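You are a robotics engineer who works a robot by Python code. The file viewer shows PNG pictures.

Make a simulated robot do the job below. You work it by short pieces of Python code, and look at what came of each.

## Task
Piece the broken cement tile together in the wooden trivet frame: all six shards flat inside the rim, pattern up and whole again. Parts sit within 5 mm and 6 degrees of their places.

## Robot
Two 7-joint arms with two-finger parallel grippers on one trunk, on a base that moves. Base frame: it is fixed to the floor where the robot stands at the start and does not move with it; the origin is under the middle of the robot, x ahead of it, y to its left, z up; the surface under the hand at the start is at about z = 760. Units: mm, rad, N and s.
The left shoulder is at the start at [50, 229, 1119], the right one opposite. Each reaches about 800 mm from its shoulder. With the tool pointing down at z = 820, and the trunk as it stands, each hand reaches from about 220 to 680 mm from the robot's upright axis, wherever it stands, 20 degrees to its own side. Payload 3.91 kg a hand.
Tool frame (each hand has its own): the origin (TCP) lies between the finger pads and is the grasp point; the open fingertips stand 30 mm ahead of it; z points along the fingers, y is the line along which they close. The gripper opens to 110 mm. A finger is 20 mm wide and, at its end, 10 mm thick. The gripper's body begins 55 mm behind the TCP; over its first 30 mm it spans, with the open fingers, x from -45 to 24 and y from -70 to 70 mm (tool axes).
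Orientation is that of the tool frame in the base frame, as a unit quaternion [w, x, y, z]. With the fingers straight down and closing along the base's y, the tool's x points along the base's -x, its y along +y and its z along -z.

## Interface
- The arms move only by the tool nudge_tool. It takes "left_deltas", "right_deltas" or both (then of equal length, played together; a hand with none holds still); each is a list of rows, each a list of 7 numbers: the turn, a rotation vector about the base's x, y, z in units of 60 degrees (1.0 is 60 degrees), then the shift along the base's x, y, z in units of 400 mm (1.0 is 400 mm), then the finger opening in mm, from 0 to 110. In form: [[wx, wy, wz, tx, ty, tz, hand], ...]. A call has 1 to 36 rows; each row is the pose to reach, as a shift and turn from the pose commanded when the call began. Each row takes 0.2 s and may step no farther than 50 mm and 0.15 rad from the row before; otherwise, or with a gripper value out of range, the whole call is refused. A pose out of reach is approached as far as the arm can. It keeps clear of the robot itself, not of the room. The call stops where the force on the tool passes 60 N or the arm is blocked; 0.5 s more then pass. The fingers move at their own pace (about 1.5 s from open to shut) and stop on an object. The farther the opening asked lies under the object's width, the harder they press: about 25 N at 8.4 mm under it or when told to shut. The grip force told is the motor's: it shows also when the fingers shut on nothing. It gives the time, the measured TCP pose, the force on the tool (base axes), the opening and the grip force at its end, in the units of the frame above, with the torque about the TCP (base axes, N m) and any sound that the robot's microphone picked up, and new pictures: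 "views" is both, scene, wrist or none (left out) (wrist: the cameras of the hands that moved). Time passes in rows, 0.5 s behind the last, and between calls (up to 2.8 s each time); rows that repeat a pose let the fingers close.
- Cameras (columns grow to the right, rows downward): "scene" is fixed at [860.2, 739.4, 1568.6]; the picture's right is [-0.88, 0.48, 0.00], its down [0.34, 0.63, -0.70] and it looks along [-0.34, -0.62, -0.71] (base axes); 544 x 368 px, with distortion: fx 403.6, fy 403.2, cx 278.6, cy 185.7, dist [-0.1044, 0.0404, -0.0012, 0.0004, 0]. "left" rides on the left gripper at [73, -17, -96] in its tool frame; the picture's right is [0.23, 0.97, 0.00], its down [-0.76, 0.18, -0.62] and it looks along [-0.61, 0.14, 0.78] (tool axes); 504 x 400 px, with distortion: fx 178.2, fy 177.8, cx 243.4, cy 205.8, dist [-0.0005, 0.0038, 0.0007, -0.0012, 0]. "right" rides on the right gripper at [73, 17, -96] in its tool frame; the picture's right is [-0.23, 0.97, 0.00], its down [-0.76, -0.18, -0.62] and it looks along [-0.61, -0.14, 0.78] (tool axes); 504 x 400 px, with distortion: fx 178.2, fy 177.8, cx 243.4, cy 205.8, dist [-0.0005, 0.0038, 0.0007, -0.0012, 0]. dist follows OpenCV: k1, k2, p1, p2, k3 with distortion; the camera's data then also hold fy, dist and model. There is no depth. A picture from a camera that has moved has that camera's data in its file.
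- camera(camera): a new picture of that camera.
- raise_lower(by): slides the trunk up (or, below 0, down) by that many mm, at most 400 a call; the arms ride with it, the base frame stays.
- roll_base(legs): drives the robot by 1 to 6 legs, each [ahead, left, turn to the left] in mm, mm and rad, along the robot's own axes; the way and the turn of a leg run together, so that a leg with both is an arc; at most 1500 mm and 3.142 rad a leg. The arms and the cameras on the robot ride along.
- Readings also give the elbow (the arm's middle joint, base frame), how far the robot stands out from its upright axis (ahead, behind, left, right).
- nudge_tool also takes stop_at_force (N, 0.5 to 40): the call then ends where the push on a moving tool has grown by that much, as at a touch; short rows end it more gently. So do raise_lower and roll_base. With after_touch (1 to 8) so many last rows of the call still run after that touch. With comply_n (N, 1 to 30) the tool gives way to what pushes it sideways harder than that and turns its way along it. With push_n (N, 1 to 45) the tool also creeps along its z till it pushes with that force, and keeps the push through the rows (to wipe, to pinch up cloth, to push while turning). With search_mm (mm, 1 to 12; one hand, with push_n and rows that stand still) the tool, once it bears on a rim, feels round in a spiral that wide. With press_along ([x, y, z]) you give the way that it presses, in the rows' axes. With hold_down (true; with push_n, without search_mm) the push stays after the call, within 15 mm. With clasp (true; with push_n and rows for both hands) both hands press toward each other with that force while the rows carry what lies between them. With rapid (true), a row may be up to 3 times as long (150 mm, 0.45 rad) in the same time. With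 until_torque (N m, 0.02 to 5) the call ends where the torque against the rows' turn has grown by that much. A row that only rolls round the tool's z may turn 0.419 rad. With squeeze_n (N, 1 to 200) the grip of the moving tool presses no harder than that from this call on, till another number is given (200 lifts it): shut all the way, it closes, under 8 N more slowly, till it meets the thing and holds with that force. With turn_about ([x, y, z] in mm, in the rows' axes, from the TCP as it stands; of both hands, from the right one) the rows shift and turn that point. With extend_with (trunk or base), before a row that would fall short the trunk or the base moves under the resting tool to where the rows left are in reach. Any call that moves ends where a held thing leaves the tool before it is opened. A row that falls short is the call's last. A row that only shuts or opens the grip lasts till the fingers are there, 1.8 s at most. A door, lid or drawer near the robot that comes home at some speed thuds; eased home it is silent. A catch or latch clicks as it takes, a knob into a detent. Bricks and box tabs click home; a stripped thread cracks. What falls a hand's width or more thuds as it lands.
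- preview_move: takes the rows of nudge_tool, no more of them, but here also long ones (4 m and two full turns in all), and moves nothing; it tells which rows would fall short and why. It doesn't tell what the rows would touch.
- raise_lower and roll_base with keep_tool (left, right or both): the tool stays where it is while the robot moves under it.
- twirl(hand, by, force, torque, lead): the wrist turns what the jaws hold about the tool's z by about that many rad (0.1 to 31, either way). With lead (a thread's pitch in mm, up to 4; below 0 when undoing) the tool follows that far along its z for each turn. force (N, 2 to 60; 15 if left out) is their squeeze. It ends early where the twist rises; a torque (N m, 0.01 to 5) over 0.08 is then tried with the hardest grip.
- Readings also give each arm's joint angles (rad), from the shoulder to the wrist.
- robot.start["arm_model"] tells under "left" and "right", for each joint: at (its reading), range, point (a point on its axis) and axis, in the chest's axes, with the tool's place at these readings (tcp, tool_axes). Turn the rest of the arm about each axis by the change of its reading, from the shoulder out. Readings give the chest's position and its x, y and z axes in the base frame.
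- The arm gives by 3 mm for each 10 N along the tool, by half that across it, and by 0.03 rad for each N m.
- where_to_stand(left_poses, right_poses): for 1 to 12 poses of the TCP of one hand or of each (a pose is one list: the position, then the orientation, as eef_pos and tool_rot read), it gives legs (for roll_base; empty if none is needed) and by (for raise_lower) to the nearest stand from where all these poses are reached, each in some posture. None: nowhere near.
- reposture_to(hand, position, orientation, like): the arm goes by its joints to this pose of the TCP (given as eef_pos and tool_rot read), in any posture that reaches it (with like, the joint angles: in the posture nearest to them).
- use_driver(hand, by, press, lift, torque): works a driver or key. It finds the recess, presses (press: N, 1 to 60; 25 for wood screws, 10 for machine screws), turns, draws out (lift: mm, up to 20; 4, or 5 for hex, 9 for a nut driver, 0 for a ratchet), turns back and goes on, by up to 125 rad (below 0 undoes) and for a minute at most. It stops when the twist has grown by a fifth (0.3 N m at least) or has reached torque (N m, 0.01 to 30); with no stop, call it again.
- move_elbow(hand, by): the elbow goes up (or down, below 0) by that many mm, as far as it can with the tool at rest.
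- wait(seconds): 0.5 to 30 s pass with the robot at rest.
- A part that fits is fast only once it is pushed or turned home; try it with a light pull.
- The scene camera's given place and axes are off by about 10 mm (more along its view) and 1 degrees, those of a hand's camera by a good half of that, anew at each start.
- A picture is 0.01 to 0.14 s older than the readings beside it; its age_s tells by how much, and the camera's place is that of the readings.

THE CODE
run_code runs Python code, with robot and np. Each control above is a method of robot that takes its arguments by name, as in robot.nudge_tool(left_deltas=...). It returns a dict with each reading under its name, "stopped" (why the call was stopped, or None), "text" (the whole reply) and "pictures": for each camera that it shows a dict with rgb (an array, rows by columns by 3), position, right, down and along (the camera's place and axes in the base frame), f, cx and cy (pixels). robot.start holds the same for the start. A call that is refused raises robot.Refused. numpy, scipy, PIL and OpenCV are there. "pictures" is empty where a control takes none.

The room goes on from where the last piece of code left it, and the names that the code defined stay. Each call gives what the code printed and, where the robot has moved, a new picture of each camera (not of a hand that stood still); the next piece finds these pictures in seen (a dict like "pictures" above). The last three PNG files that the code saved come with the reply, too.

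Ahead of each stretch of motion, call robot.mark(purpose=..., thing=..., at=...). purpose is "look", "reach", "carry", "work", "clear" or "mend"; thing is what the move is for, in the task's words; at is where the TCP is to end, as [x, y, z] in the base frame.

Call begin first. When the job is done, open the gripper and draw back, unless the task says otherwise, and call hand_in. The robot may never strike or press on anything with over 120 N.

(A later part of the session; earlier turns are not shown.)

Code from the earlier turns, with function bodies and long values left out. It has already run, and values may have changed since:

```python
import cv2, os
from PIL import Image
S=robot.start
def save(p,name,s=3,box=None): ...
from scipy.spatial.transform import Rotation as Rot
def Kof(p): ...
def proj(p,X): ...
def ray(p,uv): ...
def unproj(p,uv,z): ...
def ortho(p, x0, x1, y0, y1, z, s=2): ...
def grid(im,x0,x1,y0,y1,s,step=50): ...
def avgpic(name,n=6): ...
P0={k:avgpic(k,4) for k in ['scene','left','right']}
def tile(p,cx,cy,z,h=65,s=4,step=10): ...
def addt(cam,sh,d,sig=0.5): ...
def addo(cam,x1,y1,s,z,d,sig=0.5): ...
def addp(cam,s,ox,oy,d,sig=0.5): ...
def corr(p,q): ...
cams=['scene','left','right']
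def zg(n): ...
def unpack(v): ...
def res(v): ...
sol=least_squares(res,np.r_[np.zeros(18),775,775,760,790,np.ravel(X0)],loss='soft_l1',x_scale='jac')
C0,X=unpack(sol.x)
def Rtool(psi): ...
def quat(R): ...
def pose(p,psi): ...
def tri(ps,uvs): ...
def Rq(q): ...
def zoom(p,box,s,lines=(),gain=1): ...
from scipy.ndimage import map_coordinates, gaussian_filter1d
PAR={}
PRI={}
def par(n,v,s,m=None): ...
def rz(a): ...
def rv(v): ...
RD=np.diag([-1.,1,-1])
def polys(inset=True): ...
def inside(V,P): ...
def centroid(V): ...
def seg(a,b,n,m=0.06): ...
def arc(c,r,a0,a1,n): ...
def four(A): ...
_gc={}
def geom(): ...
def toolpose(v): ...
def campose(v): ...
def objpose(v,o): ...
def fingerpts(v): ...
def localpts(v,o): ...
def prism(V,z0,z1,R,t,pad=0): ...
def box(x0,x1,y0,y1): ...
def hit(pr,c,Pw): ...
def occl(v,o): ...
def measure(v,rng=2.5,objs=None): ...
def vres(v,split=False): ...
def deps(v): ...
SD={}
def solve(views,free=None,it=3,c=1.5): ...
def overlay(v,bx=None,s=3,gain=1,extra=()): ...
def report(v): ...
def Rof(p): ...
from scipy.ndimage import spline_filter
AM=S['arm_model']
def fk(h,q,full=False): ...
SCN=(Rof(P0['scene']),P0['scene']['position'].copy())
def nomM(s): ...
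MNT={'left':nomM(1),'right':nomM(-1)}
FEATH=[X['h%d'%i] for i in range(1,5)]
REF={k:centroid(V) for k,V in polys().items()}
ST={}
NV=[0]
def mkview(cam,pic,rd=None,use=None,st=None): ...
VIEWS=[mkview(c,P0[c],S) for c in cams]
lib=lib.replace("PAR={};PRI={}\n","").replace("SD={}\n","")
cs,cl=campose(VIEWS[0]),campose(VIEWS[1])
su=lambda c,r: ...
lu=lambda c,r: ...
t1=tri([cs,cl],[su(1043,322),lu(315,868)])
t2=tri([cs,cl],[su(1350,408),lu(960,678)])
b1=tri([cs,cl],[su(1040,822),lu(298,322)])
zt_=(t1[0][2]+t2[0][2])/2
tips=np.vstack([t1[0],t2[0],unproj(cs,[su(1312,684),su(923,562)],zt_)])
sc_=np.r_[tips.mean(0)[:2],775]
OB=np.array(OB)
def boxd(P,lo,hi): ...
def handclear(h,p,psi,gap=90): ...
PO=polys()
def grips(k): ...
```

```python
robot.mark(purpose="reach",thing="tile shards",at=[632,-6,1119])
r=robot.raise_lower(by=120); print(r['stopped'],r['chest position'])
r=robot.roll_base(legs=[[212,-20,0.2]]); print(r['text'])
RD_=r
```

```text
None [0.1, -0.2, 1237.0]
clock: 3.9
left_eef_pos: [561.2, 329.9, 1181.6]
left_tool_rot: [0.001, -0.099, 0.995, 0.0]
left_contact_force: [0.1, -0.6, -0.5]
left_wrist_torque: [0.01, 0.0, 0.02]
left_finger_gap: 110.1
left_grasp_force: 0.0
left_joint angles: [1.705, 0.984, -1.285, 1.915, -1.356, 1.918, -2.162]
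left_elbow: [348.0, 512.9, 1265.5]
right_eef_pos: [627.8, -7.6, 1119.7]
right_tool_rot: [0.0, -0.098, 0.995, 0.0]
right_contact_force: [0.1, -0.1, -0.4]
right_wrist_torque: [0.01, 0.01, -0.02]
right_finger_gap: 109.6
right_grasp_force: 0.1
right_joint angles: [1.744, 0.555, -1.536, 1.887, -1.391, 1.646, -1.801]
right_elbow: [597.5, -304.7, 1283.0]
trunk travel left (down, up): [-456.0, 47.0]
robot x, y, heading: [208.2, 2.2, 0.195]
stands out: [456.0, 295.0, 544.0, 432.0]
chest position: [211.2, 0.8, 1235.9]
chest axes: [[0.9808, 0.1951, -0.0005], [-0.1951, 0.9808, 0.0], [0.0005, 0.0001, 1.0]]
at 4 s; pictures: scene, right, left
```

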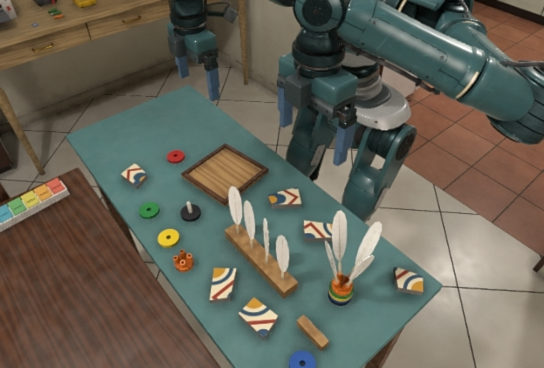

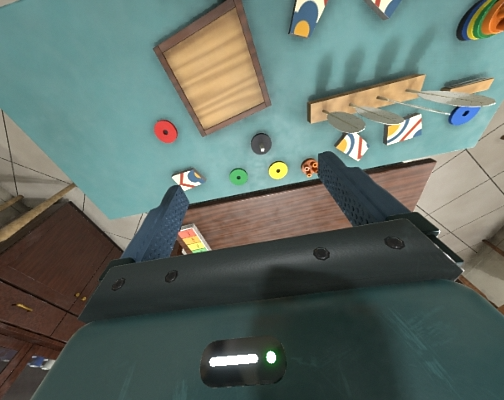

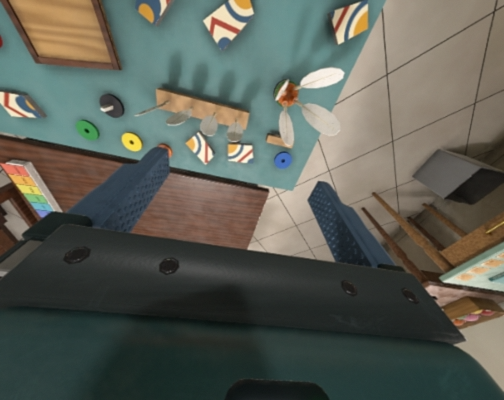

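```python
import time
r=robot.camera(camera='right'); print([k for k in r])
def look(h,use=None,st=None,add=True):
    r=robot.camera(camera=h); rd=r if h+'_eef_pos' in r else RD_
    v=mkview(h,r['pictures'][h],rd,use,st)
    if add: VIEWS.append(v)
    return v
def fitview(v,free=(),rngs=(4,2.5,1.5)):
    for rg in rngs:
        measure(v,rg); solve([v],free=list(free)+[v['key'],v['key']+'g'],it=2,c=1.5 if rg<2 else 2*rg)
    report(v)
def fitall(n=1,views=None):
    views=views or VIEWS
    for _ in range(n):
        for v in views: measure(v,1.5)
        solve(views,it=1)
def show(*ks):
    for k in ks: print(k,PAR[k],SD.get(k))
t0=time.time()
for h in ('left','right'):
    v=look(h); print(v['dis']); fitview(v,rngs=(2,1.5))
fitall(2); show('cut','th','fr','zt','fin','m_left','m_right',*ST.values()); print(time.time()-t0)
for v in VIEWS[-2:]:
    report(v); p=campose(v)
    Image.fromarray(overlay(v,extra=[proj(p,[sc_,t]) for t in tips]+[proj(p,[[b[0]+2,b[1],786],[b[0]+2,b[1],946]]) for b in FEATH])).save('ov_'+v['cam']+'.png')

def yawof(R): return np.degrees(np.arctan2(-R[1,0],-R[0,0]))
def gripfor(k,g):
    V=polys()[k]; E=np.roll(V,-1,0)-V;E/=np.linalg.norm(E,axis=1)[:,None]; i=grips(k)[g][0]
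    d=E[i]-E[i+2];d/=np.linalg.norm(d); n=np.array([-d[1],d[0]]); c=centroid(V)
    def span(c): return [np.linalg.solve(np.c_[n,-E[j]],V[j]-c)[0] for j in (i,i+2)]
    wd=lambda c:abs(np.diff(span(c))[0])
    sgn=np.sign(wd(c+d)-wd(c)); c=c-sgn*d*min(6,1.0*grips(k)[g][2]); c=c+n*np.mean(span(c))
    return c,np.degrees(np.arctan2(d[1],d[0])),wd(c+sgn*d*10)
def grippose(k,g,near,q=None):
    c,a,w=gripfor(k,g); q=PAR[ST[k]] if q is None else q
    xy=q[:2]+rz(q[2])[:2,:2]@(c-REF[k]); psi=a+np.degrees(q[2]); psi=near+(psi-near+90)%180-90
    return xy,psi,w
PSI={h:yawof(Rq(RD_[h+'_tool_rot']).as_matrix()) for h in ('left','right')}; OPEN={'left':110.,'right':110.}
def cur(h): return Rq(RD_[h+'_tool_rot']).as_matrix(),np.array(RD_[h+'_eef_pos'])
def plan(h,wps,base=None,opening=None,vmax=44,wmax=.14,nmin=1,Rend=None,blend=3):
    # wps: [x,y,z,psi]; corners rounded; returns rows and absolute samples
    R0,t0=base or cur(h); ps0=PSI[h]+(yawof(R0)-PSI[h]+180)%360-180
    W=np.array([[*t0,ps0]]+[list(w) for w in wps],float)
    for _ in range(blend):
        if len(W)>2: W=np.vstack([W[0]]+[x for i in range(1,len(W)-1) for x in (.25*W[i-1]+.75*W[i],.75*W[i]+.25*W[i+1])]+[W[-1]])
    D=np.diff(W,axis=0); L=np.r_[0,np.cumsum(np.maximum(np.linalg.norm(D[:,:3],axis=1)/vmax,np.abs(np.radians(D[:,3]))/wmax)+1e-9)]
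    n=nmin
    while True:
        i=np.arange(n); sp=np.minimum(1,np.minimum((i+1)*.4,(n-i)*.33))
        if sp.sum()>=L[-1]: break
        n+=1
    f=np.cumsum(sp)/sp.sum(); A=np.stack([np.interp(f*L[-1],L,W[:,j]) for j in range(4)],1)
    e0=(Rtool(ps0).inv()*Rot.from_matrix(R0)).as_rotvec(); e1=np.zeros(3) if Rend is None else (Rtool(W[-1,3]).inv()*Rot.from_matrix(Rend)).as_rotvec()
    op=OPEN[h] if opening is None else opening; rows=[]
    for a,ff in zip(A,f):
        R=Rtool(a[3])*Rot.from_rotvec(e0*(1-ff)+e1*ff); w=(R*Rot.from_matrix(R0).inv()).as_rotvec()
        rows.append([float(x) for x in [*(w/np.radians(60)),*((a[:3]-t0)/400),op]])
    return rows,A
def go(plans,**kw):
    global RD_
    n=max(len(p[0]) for p in plans.values())
    r=robot.nudge_tool(**{h+'_deltas':p[0]+[p[0][-1]]*(n-len(p[0])) for h,p in plans.items()},**kw); RD_=r
    for h,p in plans.items():
        OPEN[h]=p[0][-1][6]
        if p[1] is not None: PSI[h]=p[1][-1,3]
        print(h,'rows',n,'pos',r[h+'_eef_pos'],'yaw %.1f'%yawof(cur(h)[0]),'F',r[h+'_contact_force'],'T',r[h+'_wrist_torque'],'gap',r[h+'_finger_gap'],'grip',r[h+'_grasp_force'],'elbow',r[h+'_elbow'],'q',r[h+'_joint angles'])
    print('stopped',r['stopped'],'chest',r['chest position'],[l for l in r['text'].split('\n') if not l.startswith(('left_','right_','chest','clock','trunk','robot x','stands'))]); return r
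def clear(h,A,gap=90): return round(min(handclear(h,a[:3],a[3],gap) for a in A))
xy,psi,w=grippose('A','L',-107); print(xy,psi,w)
pl=plan('right',[[xy[0]+10,xy[1]-20,920,psi+15],[*xy,838,psi]],opening=w+20); print(len(pl[0]),clear('right',pl[1]))
print(robot.preview_move(right_deltas=pl[0])['text'])
```

```text
['stopped', 'text', 'taken', 'pictures']
[-0.202 -0.858  1.492 -0.     0.001 -0.002]
v4 left {'B': (144, 0.07), 'A': (60, 0.19), 'D': (144, 0.1), 'C': (162, 0.07), 'F': (132, 0.12), 'E': (143, 0.12), 'R': (96, 0.15), 'G': (66, 0.08)} [-0.001 -0.    -0.002 -0.459  0.005  0.272]
[-1.069 -0.953  0.911 -0.    -0.     0.001]
v5 right {'B': (35, 0.13), 'A': (43, 0.09), 'D': (145, 0.19), 'F': (93, 0.14), 'E': (150, 0.19), 'R': (136, 0.2), 'G': (66, 0.11)} [-0.001 -0.001 -0.002  0.173  0.214 -0.519]
cut [ 74.629  18.879  -7.288 -36.689 -19.13   24.5    18.438 -32.821 -19.297  22.835  30.347   0.258   0.343] [0.167 0.187 0.244 0.29  0.276 0.357 0.301 0.424 0.425 0.645 0.606 0.086 0.093]
th [16.174] [0.329]
fr [76.035 87.819 10.483 15.865] [0.135 0.158 0.406 0.397]
zt [755.593] [0.941]
fin [9.674 0.051] [0.053 0.194]
m_left [ 0.    -0.007  0.006 -7.868  1.565  7.642] [0.001 0.001 0.001 0.303 0.208 0.482]
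m_right [-0.013 -0.002  0.006 -1.009 -5.045  0.069] [0.001 0.001 0.001 0.326 0.215 0.511]
Bt0 [454.237 248.792  -0.688] [0.5   0.415 0.002]
At0 [475.336 110.965  -0.378] [0.488 0.313 0.003]
Dt0 [693.443 376.847   1.938] [0.77  0.646 0.004]
Ct0 [359.549 464.233   2.423] [0.572 0.586 0.004]
Ft0 [ 805.325 -171.241   -1.082] [0.886 0.666 0.008]
Et0 [725.971 267.277  -2.087] [0.726 0.538 0.004]
R0 [575.428 -58.963   0.363] [0.572 0.404 0.001]
1.8356540203094482
v4 left {'B': (145, 0.05), 'A': (61, 0.11), 'D': (144, 0.09), 'C': (162, 0.05), 'F': (131, 0.1), 'E': (144, 0.09), 'R': (106, 0.11), 'G': (66, 0.07)} [-0.001  0.    -0.001 -0.005  0.017  0.048]
v5 right {'B': (35, 0.13), 'A': (43, 0.09), 'D': (143, 0.18), 'F': (92, 0.13), 'E': (149, 0.15), 'R': (136, 0.21), 'G': (66, 0.11)} [-0.001 -0.    -0.001  0.057  0.018 -0.512]
[480.01  116.133] -106.69579818989615 80.83702708130087
17 70
every row is in reach
at 4 s; pictures: scene, ov_left.png, ov_right.png
```

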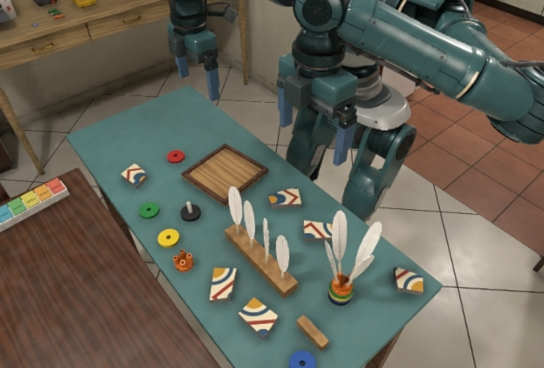

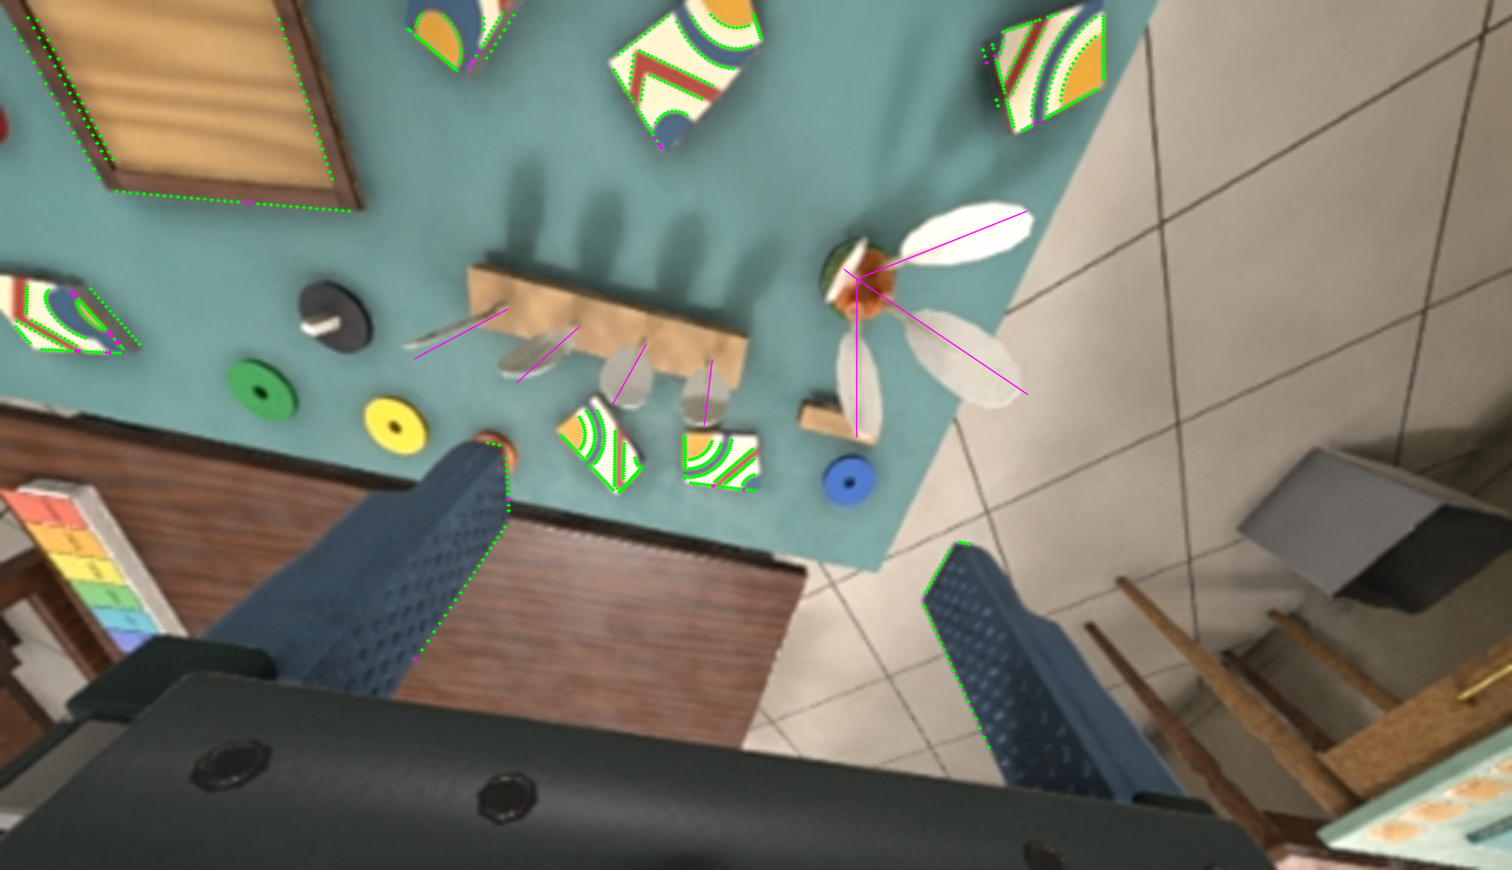

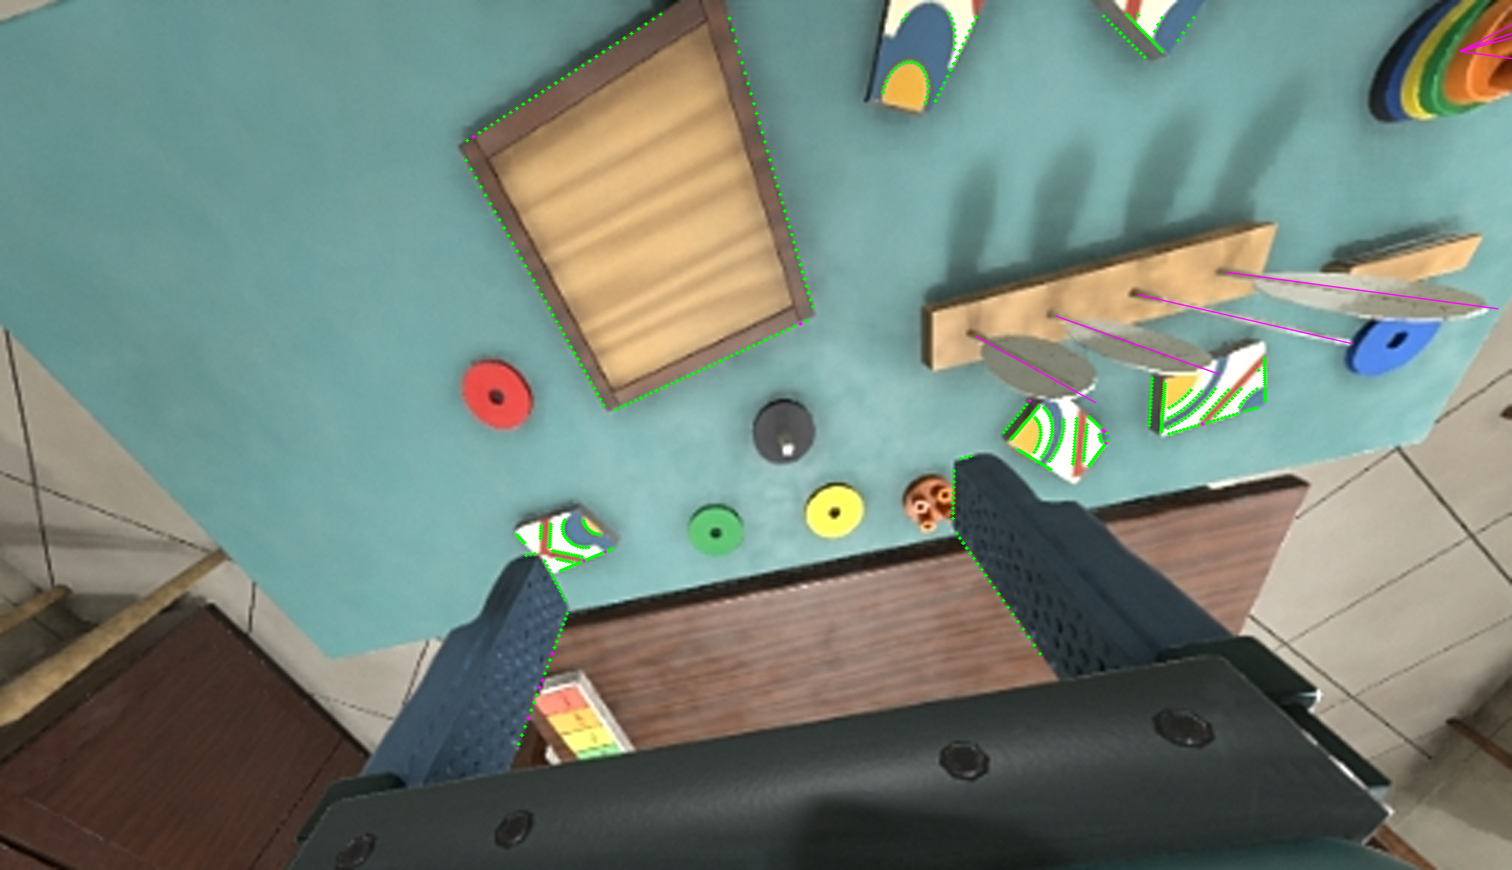

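```python
robot.mark(purpose="reach",thing="near middle shard",at=[float(xy[0]),float(xy[1]),793])
r=go({'right':pl})
v=look('right'); print(v['dis']); fitview(v); fitall(2); show('cut','th','fr','zt','fin','m_right','At0'); report(v)
R,t=toolpose(v); print(t,yawof(R),R[:,2],grippose('A','L',-107))
Image.fromarray(overlay(v)).save('ov.png')
```

```text
right rows 17 pos [480.5, 118.1, 838.5] yaw -106.7 F [0.0, -0.6, 0.0] T [0.01, 0.01, -0.02] gap 101.1 grip 0.0 elbow [585.4, -150.6, 1115.7] q [1.204, 0.033, -1.909, 1.721, -2.002, 1.304, 0.728]
stopped None chest [210.5, 0.4, 1233.4] ["right joints allow a turn about the tool's z of: [2.967, -3.84]"]
[ 0.007 -0.934  0.018 -0.001  0.002  0.   ]
v6 right {'B': (113, 0.14), 'A': (194, 0.16), 'R': (101, 0.14), 'G': (63, 0.12)} [ 0.001 -0.001  0.     1.845  1.191 -1.292]
cut [ 74.491  18.808  -7.152 -36.578 -18.986  24.445  18.38  -32.592 -19.334  22.763  30.334   0.295   0.373] [0.124 0.124 0.186 0.23  0.197 0.2   0.187 0.464 0.471 0.647 0.596 0.071 0.063]
th [15.595] [0.262]
fr [75.971 87.47   9.79  15.355] [0.105 0.116 0.313 0.282]
zt [758.116] [0.653]
fin [9.713 0.301] [0.046 0.158]
m_right [-0.014 -0.002  0.005 -0.623 -5.041 -0.711] [0.001 0.001 0.001 0.263 0.179 0.393]
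At0 [474.302 110.738  -0.376] [0.319 0.267 0.002]
v6 right {'B': (113, 0.07), 'A': (195, 0.1), 'R': (108, 0.12), 'G': (64, 0.11)} [ 0.    -0.001 -0.     0.605  0.414 -0.407]
[481.108 118.047 838.102] -106.67079203325476 [-0. -0. -1.] (array([479.06 , 115.921]), np.float64(-106.61847877043243), np.float64(80.65307362853932))
at 8 s; pictures: scene, right, ov.png
```

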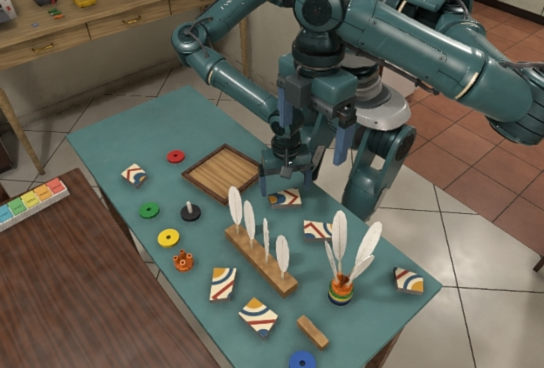

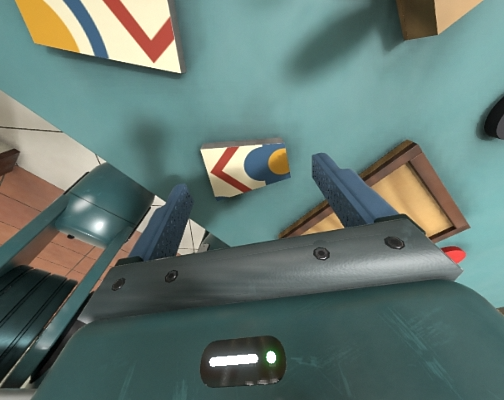

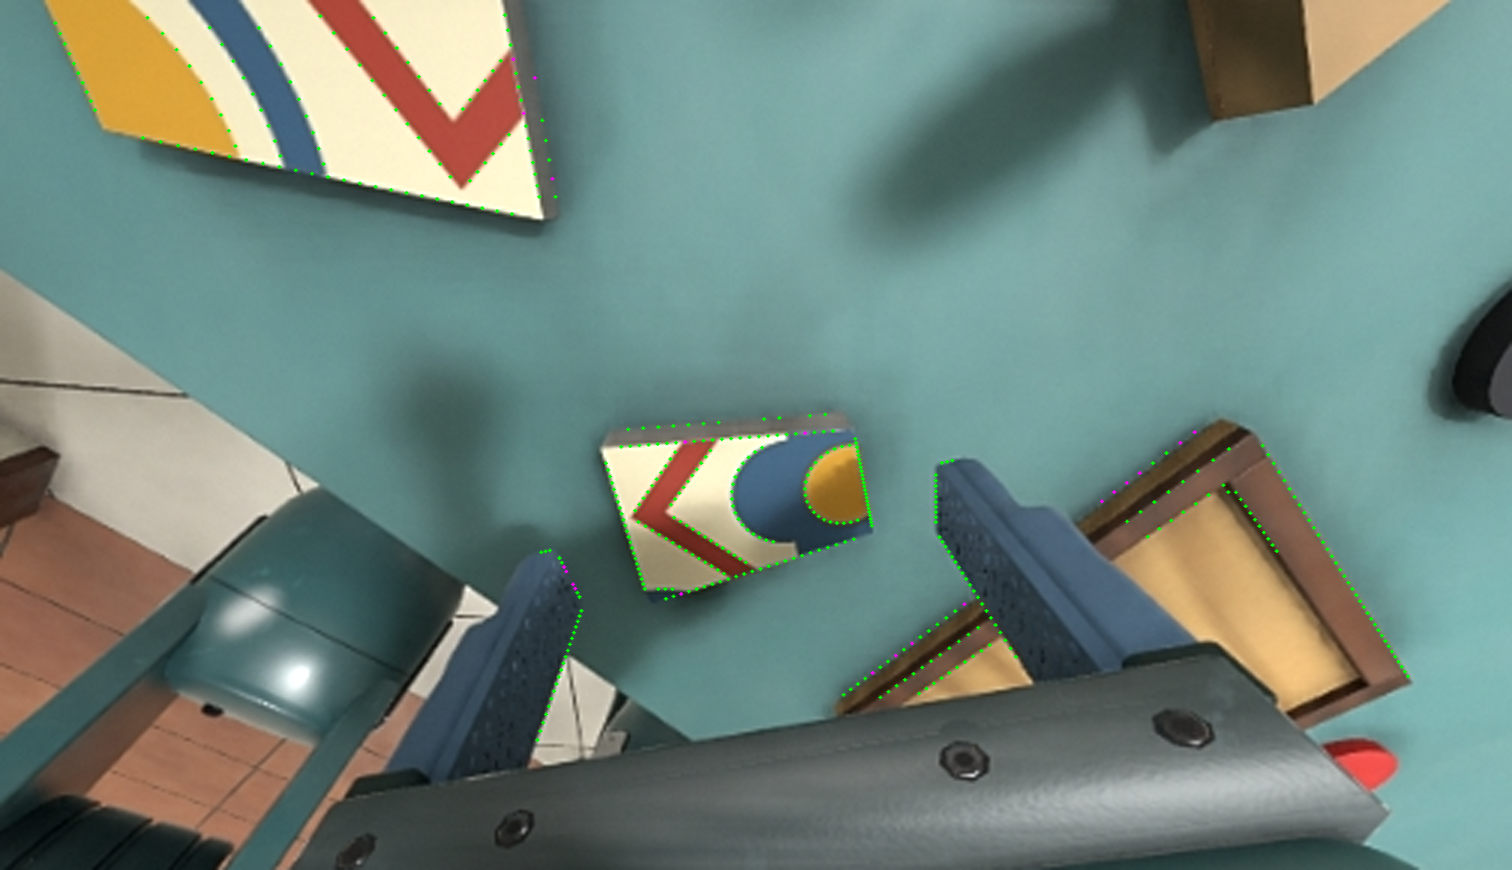

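```python
def fingerpts(v):
    w,dg=PAR['fin']; gg=v['gap']/2+dg+PAR[v['key']+'g']
    return np.vstack([x for s,g in zip((1,-1),(gg[0],gg[-1])) for x in (seg((w,s*g,30),(-w,s*g,30),10,.15),seg((-w,s*g,27),(-w,s*g,-20),20,0),seg((w,s*(g+1.5),30),(w,s*(g+4),30),3,0))])
for u in VIEWS[1:]: par(u['key']+'g',[0,0],.25)
def look(h,use=None,st=None,add=True):
    r=robot.camera(camera=h); v=mkview(h,r['pictures'][h],RD_,use,st)
    if h!='scene': par(v['key']+'g',[0,0],.25 if RD_[h+'_grasp_force']<3 else .6)
    if add: VIEWS.append(v)
    return v
def withgrip(pl,op):
    rows=pl[0]+[pl[0][-1][:6]+[float(op)]]; return rows,pl[1]
ztop=lambda:PAR['zt'][0]+PAR['th'][0]
def inhand(k,v,src=None):
    # start a new in-hand pose key from the shard's present pose
    R,t=objpose(src or v,k); Rt,tt=toolpose(src or v); Rl=(Rt@RD).T@R; c=(Rt@RD).T@(R@np.array([*REF[k],0])+t-tt)
    a=np.arctan2(Rl[1,0],Rl[0,0]); w=Rot.from_matrix(Rl@rz(-a)).as_rotvec()
    key=k+'h'+v['key']; par(key,[c[0],c[1],a,c[2],w[0],w[1]],[3,3,.1,3,.05,.05]); v['st'][k]=key; ST[k]=key; return key
xy,psi,w=grippose('A','L',-107)
r=go({'right':withgrip(plan('right',[[*xy,ztop()+21.5,psi]],base=toolpose(v),vmax=20),0)},squeeze_n=15)
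v=look('right'); k=inhand('A',v); print(PAR[k]); fitview(v,[k],rngs=(6,4,2.5,1.5)); show(k)
Image.fromarray(overlay(v)).save('ov.png')
```

```text
right rows 5 pos [477.9, 113.6, 794.6] yaw -106.4 F [1.3, 0.7, 1.0] T [-0.03, 0.02, -0.02] gap 80.9 grip 14.5 elbow [574.7, -148.7, 1096.5] q [1.129, 0.023, -1.969, 1.635, -2.07, 1.234, 0.703]
stopped None chest [210.5, 0.3, 1233.4] ["right joints allow a turn about the tool's z of: [2.967, -3.84]"]
[  2.875  -2.109   1.482 -21.259  -0.001  -0.   ]
v7 right {'B': (50, 0.09), 'A': (163, 0.12), 'R': (114, 0.18), 'G': (34, 0.13)} [ 0.002 -0.001 -0.     1.388  1.279 -0.342]
Ahv7 [  4.55   -3.219   1.482 -21.006  -0.002   0.003] [0.123 0.053 0.003 0.203 0.004 0.004]
at 10 s; pictures: scene, right, ov.png
```

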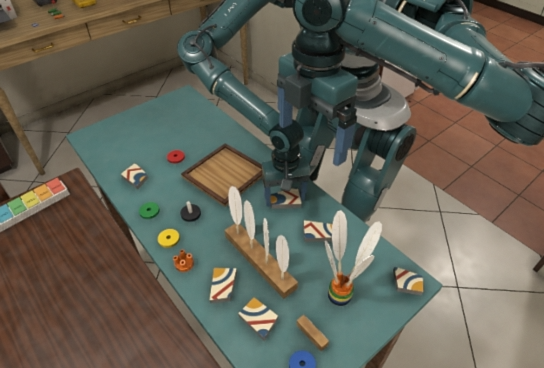

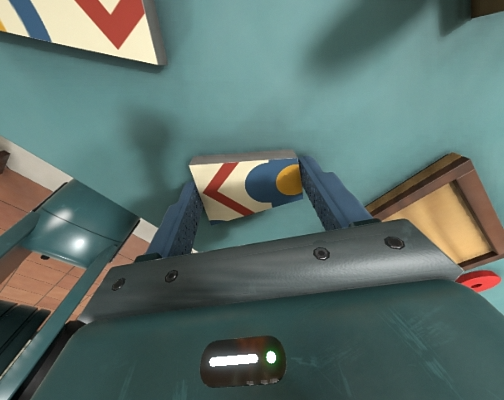

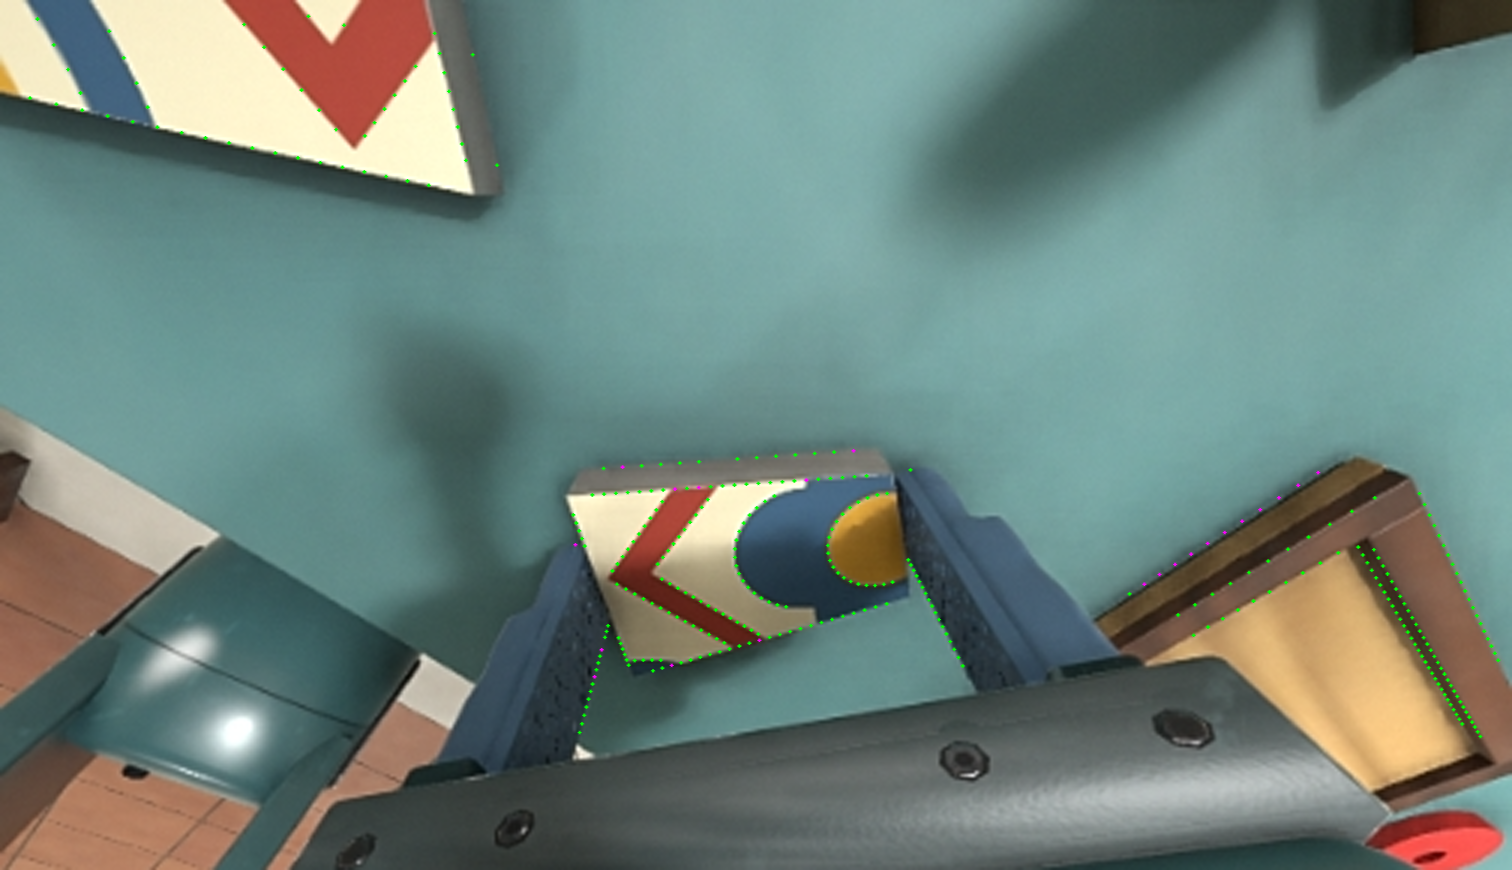

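```python
_mk=mkview
def mkview(*a,**k):
    v=_mk(*a,**k)
    if v['cam']!='scene': PRI[v['key']]=(np.zeros(6),np.array([.002]*3+[.8]*3))
    return v
for u in VIEWS[1:]: PRI[u['key']]=(np.zeros(6),np.array([.002]*3+[.8]*3))
fitall(2); show('cut','th','fr','zt','R0',ST['A'])
OFF=dict(A=(-.7,0),B=(-.7,-.7),D=(-.7,.7),C=(.7,-.8),E=(.7,.8),F=(.2,0))
def target(k,dz=0,extra=(0,0),near=None,h=None):
    f=PAR[ST['R']]; q=PAR[ST[k]]
    c=np.r_[f[:2]+rz(f[2])[:2,:2]@(REF[k]+OFF[k]+extra),PAR['zt'][0]+PAR['fr'][2]+PAR['th'][0]+dz]
    psi=f[2]-q[2]; t=c-rz(psi)@np.array([q[0],q[1],q[3]]); psi=np.degrees(psi)
    return [*t,near+(psi-near+180)%360-180]
def relpose(v,k):
    R,t=objpose(v,k); Rf,tf=objpose(v,'R'); Rl=Rf.T@R; c=Rf.T@(R@np.array([*REF[k],0])+t-tf)-[*REF[k],PAR['fr'][2]+PAR['th'][0]]
    V=geom()['poly'][k]; W=(np.c_[V,np.full(4,-PAR['th'][0])]@R.T+t-tf)@Rf
    print(k,'offset',c.round(2),'yaw %.2f'%np.degrees(np.arctan2(Rl[1,0],Rl[0,0])),'tilt',np.degrees(Rl[:2,2]).round(2),'rim gap',(PAR['fr'][0]-np.abs(W[:,:2]).max(0)).round(2),'bottom z',(W[:,2]-PAR['fr'][2]).round(1)); return c
T=target('A',11,(1.5,0),near=-64); t0=toolpose(v)[1]
pl=plan('right',[[t0[0],t0[1],845,PSI['right']],[T[0],T[1],850,T[3]],T],base=toolpose(v),vmax=36); print(T,pl[1].round(0),clear('right',pl[1]))
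robot.mark(purpose="carry",thing="near middle shard",at=[float(x) for x in target('A',near=-64)[:3]])
r=go({'right':pl})
pv=v; v=look('right'); k=inhand('A',v); fitview(v,[k],rngs=(6,4,2.5,1.5)); fitall(1); show(pv['st']['A'],k,'fr','th','zt','R0'); relpose(v,'A')
Image.fromarray(overlay(v)).save('ov.png')
```

```text
cut [ 74.48   18.777  -7.118 -36.589 -18.951  24.557  18.346 -33.025 -19.145  22.691  30.328   0.309   0.377] [0.145 0.109 0.178 0.199 0.168 0.157 0.143 0.616 0.501 0.647 0.597 0.067 0.056]
th [15.311] [0.217]
fr [76.006 87.359  9.16  15.079] [0.13  0.146 0.231 0.211]
zt [758.671] [0.742]
R0 [573.951 -58.767   0.364] [0.451 0.485 0.001]
Ahv7 [  4.494  -3.191   1.482 -20.924  -0.001   0.004] [0.299 0.135 0.003 0.512 0.005 0.004]
[np.float64(542.1998745795805), np.float64(-70.20258530701956), np.float64(815.0663759053457), np.float64(-64.06182927817127)] [[ 478.  114.  809. -107.]
 [ 481.  104.  833. -104.]
 [ 492.   73.  843.  -97.]
 [ 504.   41.  847.  -90.]
 [ 515.    8.  848.  -82.]
 [ 527.  -25.  847.  -74.]
 [ 538.  -57.  843.  -67.]
 [ 542.  -70.  827.  -64.]
 [ 542.  -70.  815.  -64.]] 73
right rows 9 pos [544.4, -68.8, 814.0] yaw -64.3 F [0.0, -0.3, -1.8] T [0.01, 0.03, 0.01] gap 80.5 grip 14.4 elbow [592.1, -312.9, 1172.3] q [1.368, 0.571, -2.187, 2.0, -2.094, 1.025, -0.187]
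stopped None chest [211.1, -0.2, 1236.8] ["right joints allow a turn about the tool's z of: [4.189, -2.967]"]
v8 right {'A': (163, 0.09), 'R': (218, 0.14), 'G': (34, 0.08)} [-0.002 -0.001  0.001 -1.08   0.076 -0.501]
Ahv7 [  4.498  -3.193   1.483 -20.903  -0.001   0.004] [0.292 0.129 0.003 0.499 0.005 0.004]
Ahv8 [  4.441  -3.177   1.483 -20.802  -0.001   0.004] [0.29  0.129 0.003 0.496 0.005 0.004]
fr [76.014 87.357  9.383 15.216] [0.121 0.136 0.204 0.202]
th [15.47] [0.199]
zt [758.597] [0.68]
R0 [574.171 -58.789   0.364] [0.398 0.433 0.001]
A offset [ 1.95  0.24 10.26] yaw -0.03 tilt [0.07 0.29] rim gap [ 3.84 39.95] bottom z [10.2 10.5 10.3 10.1]
at 12 s; pictures: scene, right, ov.png
```

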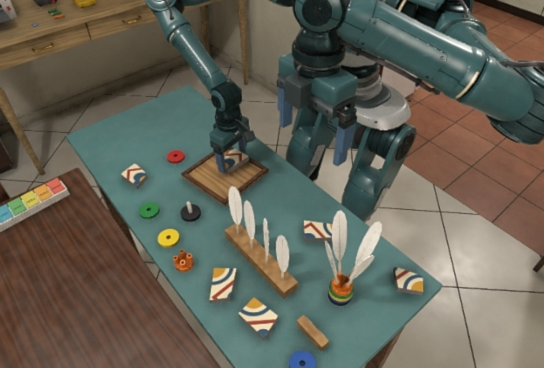

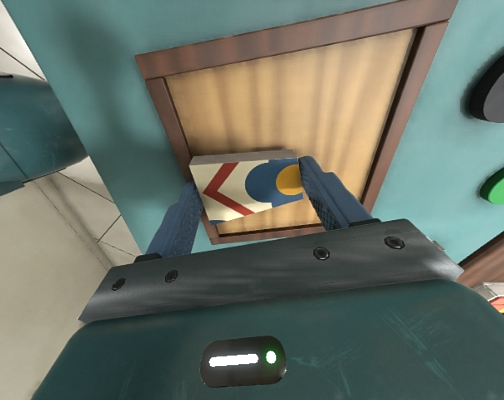

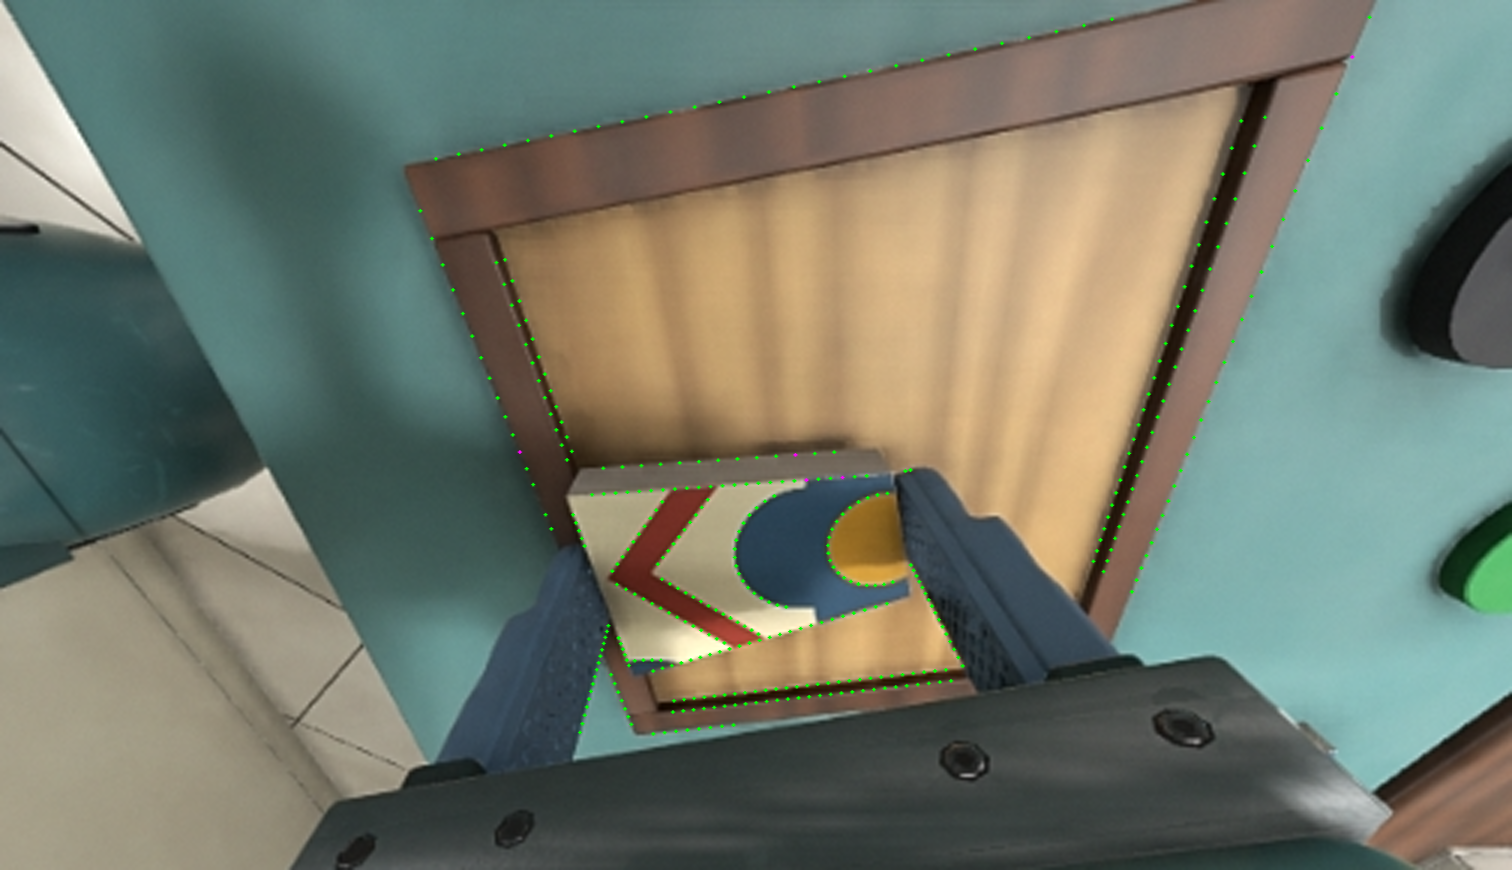

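```python
def rowsto(h,v,poses,opening=None):
    R0,t0=toolpose(v); rows=[]
    for p in poses:
        w=(Rtool(p[3])*Rot.from_matrix(R0).inv()).as_rotvec()
        rows.append([float(x) for x in [*(w/np.radians(60)),*((np.array(p[:3])-t0)/400),OPEN[h] if opening is None else opening]])
    return rows,np.array(poses)
r=go({'right':rowsto('right',v,[target('A',dz,(e,0),near=-64) for dz,e in ((7,1.2),(3.5,.5),(1.5,0),(.3,0),(-.6,0))])},stop_at_force=4)
pv=v; v=look('right'); k=inhand('A',v); fitview(v,[k]); show(pv['st']['A'],k); relpose(v,'A')
Image.fromarray(overlay(v)).save('ov.png')
```

```text
right rows 5 pos [539.4, -70.3, 806.3] yaw -64.1 F [1.2, 0.4, 0.9] T [-0.04, 0.04, 0.0] gap 80.5 grip 14.6 elbow [589.0, -315.4, 1164.9] q [1.344, 0.572, -2.192, 1.988, -2.117, 1.004, -0.187]
stopped stopped in row 5 (right hand): the force on the tool changed by as much as was asked; the commanded pose now lies on the row's line, as far along as the tool got chest [211.0, -0.1, 1236.7] ["right joints allow a turn about the tool's z of: [4.189, -2.967]", "stopped in row 5 (right hand): the force on the tool changed by as much as was asked; the commanded pose now lies on the row's line, as far along as the tool got"]
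v9 right {'A': (162, 0.08), 'R': (178, 0.13), 'G': (34, 0.06)} [-0.001 -0.003 -0.     0.743  0.507 -0.009]
Ahv8 [  4.441  -3.177   1.483 -20.802  -0.001   0.004] [0.29  0.129 0.003 0.496 0.005 0.004]
Ahv9 [  4.457  -3.178   1.483 -20.826  -0.001   0.004] [0.12  0.052 0.003 0.198 0.004 0.004]
A offset [-1.18  0.64  1.23] yaw -0.05 tilt [ 0.06 -0.45] rim gap [ 0.7  40.56] bottom z [1.5 1.  1.1 1.4]
at 14 s; pictures: scene, right, ov.png
```

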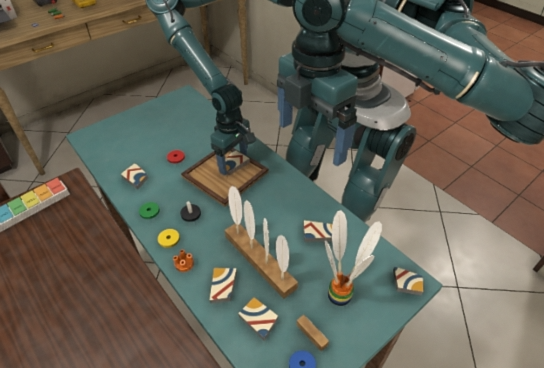

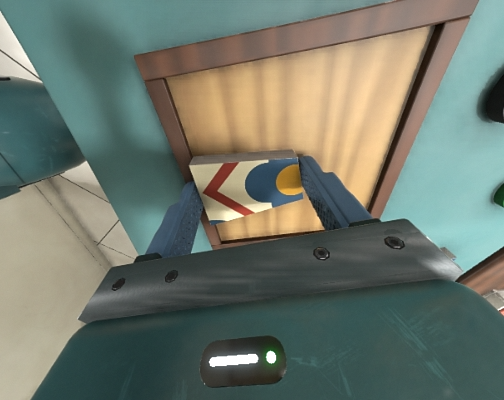

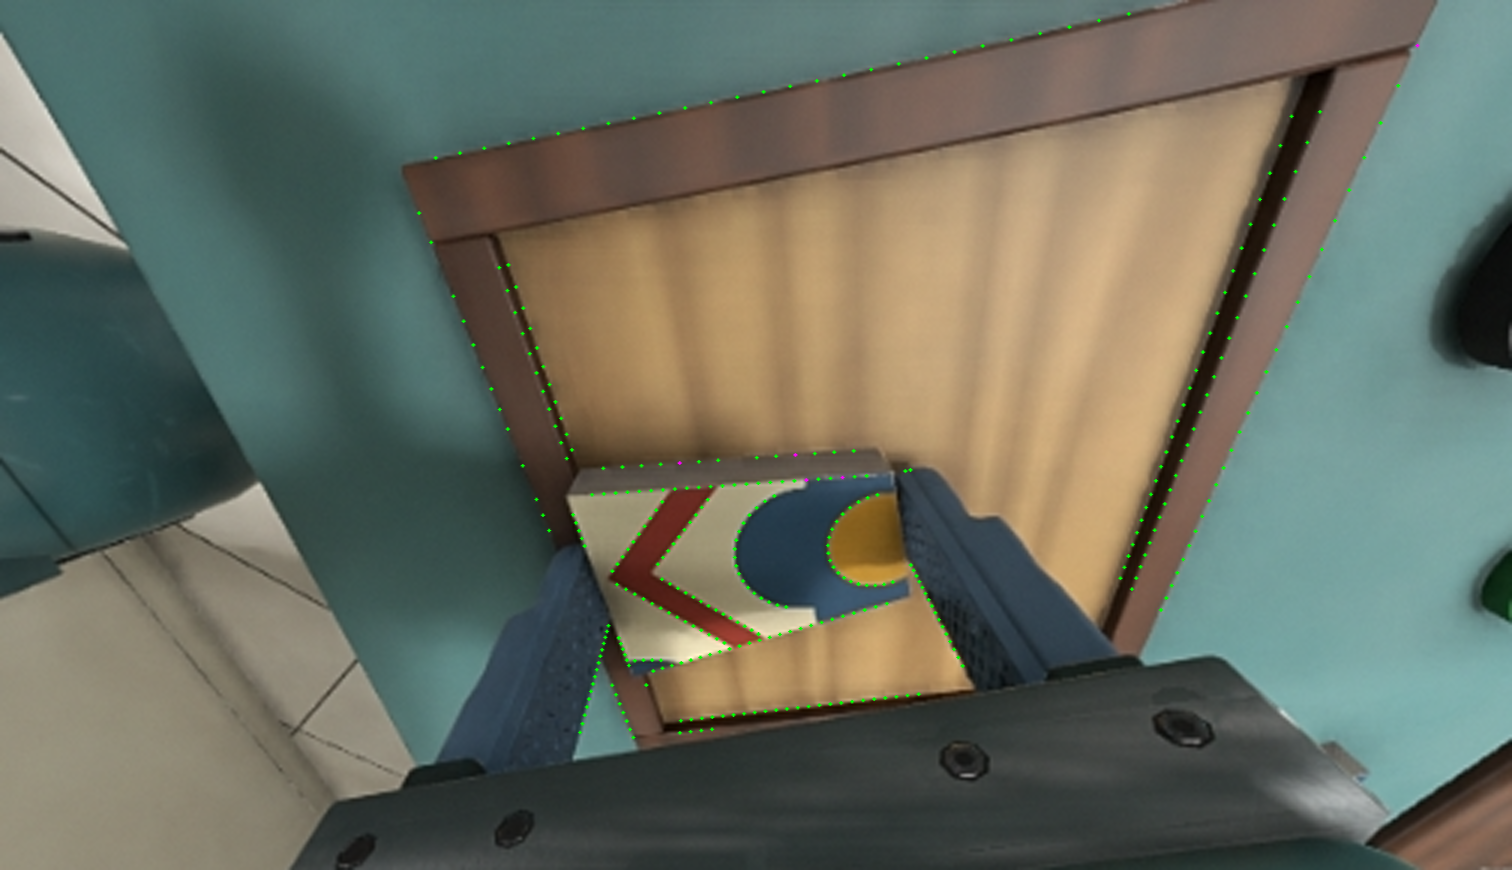

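```python
def shoulder(h): return np.array(RD_['chest position'])+np.array([50,229 if h=='left' else -229,0])@np.array(RD_['chest axes'])
def elbowgeo(h,p):
    s=shoulder(h);w=np.array(p[:3])+[0,0,190];d=np.linalg.norm(w-s);u=(w-s)/d;a=(310.6**2-300.7**2+d*d)/(2*d);rr=np.sqrt(max(310.6**2-a*a,0))
    o=np.cross([0,0,1],u);o/=np.linalg.norm(o);up=np.cross(u,o); return s+a*u,rr,o*(1 if h=='left' else -1),up,w
def swivel(h):
    c,rr,o,up,w=elbowgeo(h,RD_[h+'_eef_pos']);e=np.array(RD_[h+'_elbow'])-c; return round(np.degrees(np.arctan2(e@up,e@o)))
def armclear(h,A,sw):
    m=1e9
    for p in A:
        c,rr,o,up,w=elbowgeo(h,p);e=c+rr*(o*np.cos(np.radians(sw))+up*np.sin(np.radians(sw)))
        f=np.clip((OB[:,:3]-w)@(e-w)/((e-w)@(e-w)),0,1); m=min(m,(np.linalg.norm(OB[:,:3]-w-f[:,None]*(e-w),axis=1)-OB[:,3]-(42+18*f)).min())
    return round(m)
def placed(k,v):
    R,t=objpose(v,k); c=R@np.array([*REF[k],0])+t; key=k+'f'+v['key']; par(key,[c[0],c[1],np.arctan2(R[1,0],R[0,0])],[2,2,.04]); ST[k]=key
def release(h,v,wps,more=10,lift=0.,opening=None,**kw):
    op=RD_[h+'_finger_gap']+more; rows,A=plan(h,wps,base=toolpose(v),opening=op,**kw)
    if opening is not None:
        for x in rows[3:]: x[6]=float(opening)
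    pre=([[0,0,0,0,0,lift/400,OPEN[h]]] if lift else [])+[[0,0,0,0,0,lift/400,op]]
    return pre+rows,A
def delay(h,pl,n): return [[0,0,0,0,0,0,OPEN[h]]]*n+pl[0],pl[1]
print(swivel('left'),swivel('right'))
t0=toolpose(v)[1]
pr=release('right',v,[[t0[0],t0[1],870,PSI['right']],[730,-310,900,-71]],lift=.7)
xy,psi,w=grippose('B','L',56); pl=plan('left',[[xy[0],xy[1]-8,1100,psi-10],[*xy,836,psi]],opening=min(110,w+20))
print(xy,psi,w,clear('left',pl[1],110),[armclear('left',pl[1],s) for s in (-20,0,20,40)])
pl=delay('left',pl,max(2,len(pr[0])-len(pl[0]))); n=max(len(pl[0]),len(pr[0])); print(len(pl[0]),len(pr[0]))
pvw=robot.preview_move(left_deltas=pl[0],right_deltas=pr[0]+[pr[0][-1]]*(n-len(pr[0])))['text'];print(pvw)
if pvw.startswith('every') and clear('left',pl[1],110)>25 and armclear('left',pl[1],20)>20:
    placed('A',v)
    robot.mark(purpose="reach",thing="near right corner shard",at=[float(xy[0]),float(xy[1]),796.5])
    r=go({'right':pr,'left':pl})
    v=look('left'); fitview(v,[ST['A']]); vs=look('scene'); vs['mask']=VIEWS[0]['mask']; vs['use']='ARF'; fitall(2); report(v); report(vs); show('cut','th','fr','zt','m_left','Bt0'); relpose(vs,'A'); print(swivel('left'))
    Image.fromarray(overlay(v)).save('ov.png')
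```

```text
-11 17
[454.127 254.623] 55.58553772353628 88.89432725243825 56 [66, 63, 65, 70]
14 12
every row is in reach
right rows 14 pos [729.6, -309.3, 901.5] yaw -71.0 F [-0.1, -0.5, -0.6] T [-0.02, -0.03, 0.0] gap 90.9 grip 0.1 elbow [502.4, -452.0, 1231.0] q [1.599, 1.126, -2.079, 1.573, -1.555, 1.086, -1.265]
left rows 14 pos [451.9, 253.6, 837.6] yaw 55.4 F [0.1, -0.6, -0.3] T [0.0, 0.0, -0.03] gap 110.1 grip 0.1 elbow [325.6, 506.6, 1134.8] q [1.049, 0.965, -1.805, 2.185, -2.227, 1.236, -1.0]
stopped None chest [211.1, -0.2, 1237.0] ["left joints allow a turn about the tool's z of: [2.269, -4.887]", "right joints allow a turn about the tool's z of: [4.189, -1.745]"]
v10 left {'B': (224, 0.07), 'G': (66, 0.05)} [-0.001 -0.001  0.001 -0.666 -1.512 -0.765]
v10 left {'B': (224, 0.06), 'G': (66, 0.05)} [-0.001 -0.001  0.    -0.506 -1.154 -0.642]
v11 scene {'A': (205, 0.1), 'R': (128, 0.14), 'F': (156, 0.11)} None
cut [ 74.527  18.825  -7.177 -36.801 -18.959  24.676  18.463 -32.55  -19.235  22.765  30.228   0.375   0.37 ] [0.126 0.093 0.171 0.135 0.123 0.117 0.105 0.475 0.451 0.634 0.591 0.052 0.052]
th [15.557] [0.185]
fr [76.    87.321  9.533 15.345] [0.11  0.124 0.194 0.195]
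zt [758.822] [0.602]
m_left [ 0.001 -0.007  0.007 -7.396  1.541  6.768] [0.001 0.001 0.001 0.255 0.211 0.377]
Bt0 [453.215 248.263  -0.687] [0.335 0.363 0.001]
A offset [-2.11  0.07  0.  ] yaw 0.16 tilt [0. 0.] rim gap [-0.34 39.62] bottom z [0. 0. 0. 0.]
2
at 17 s; pictures: scene, right, left, ov.png
```

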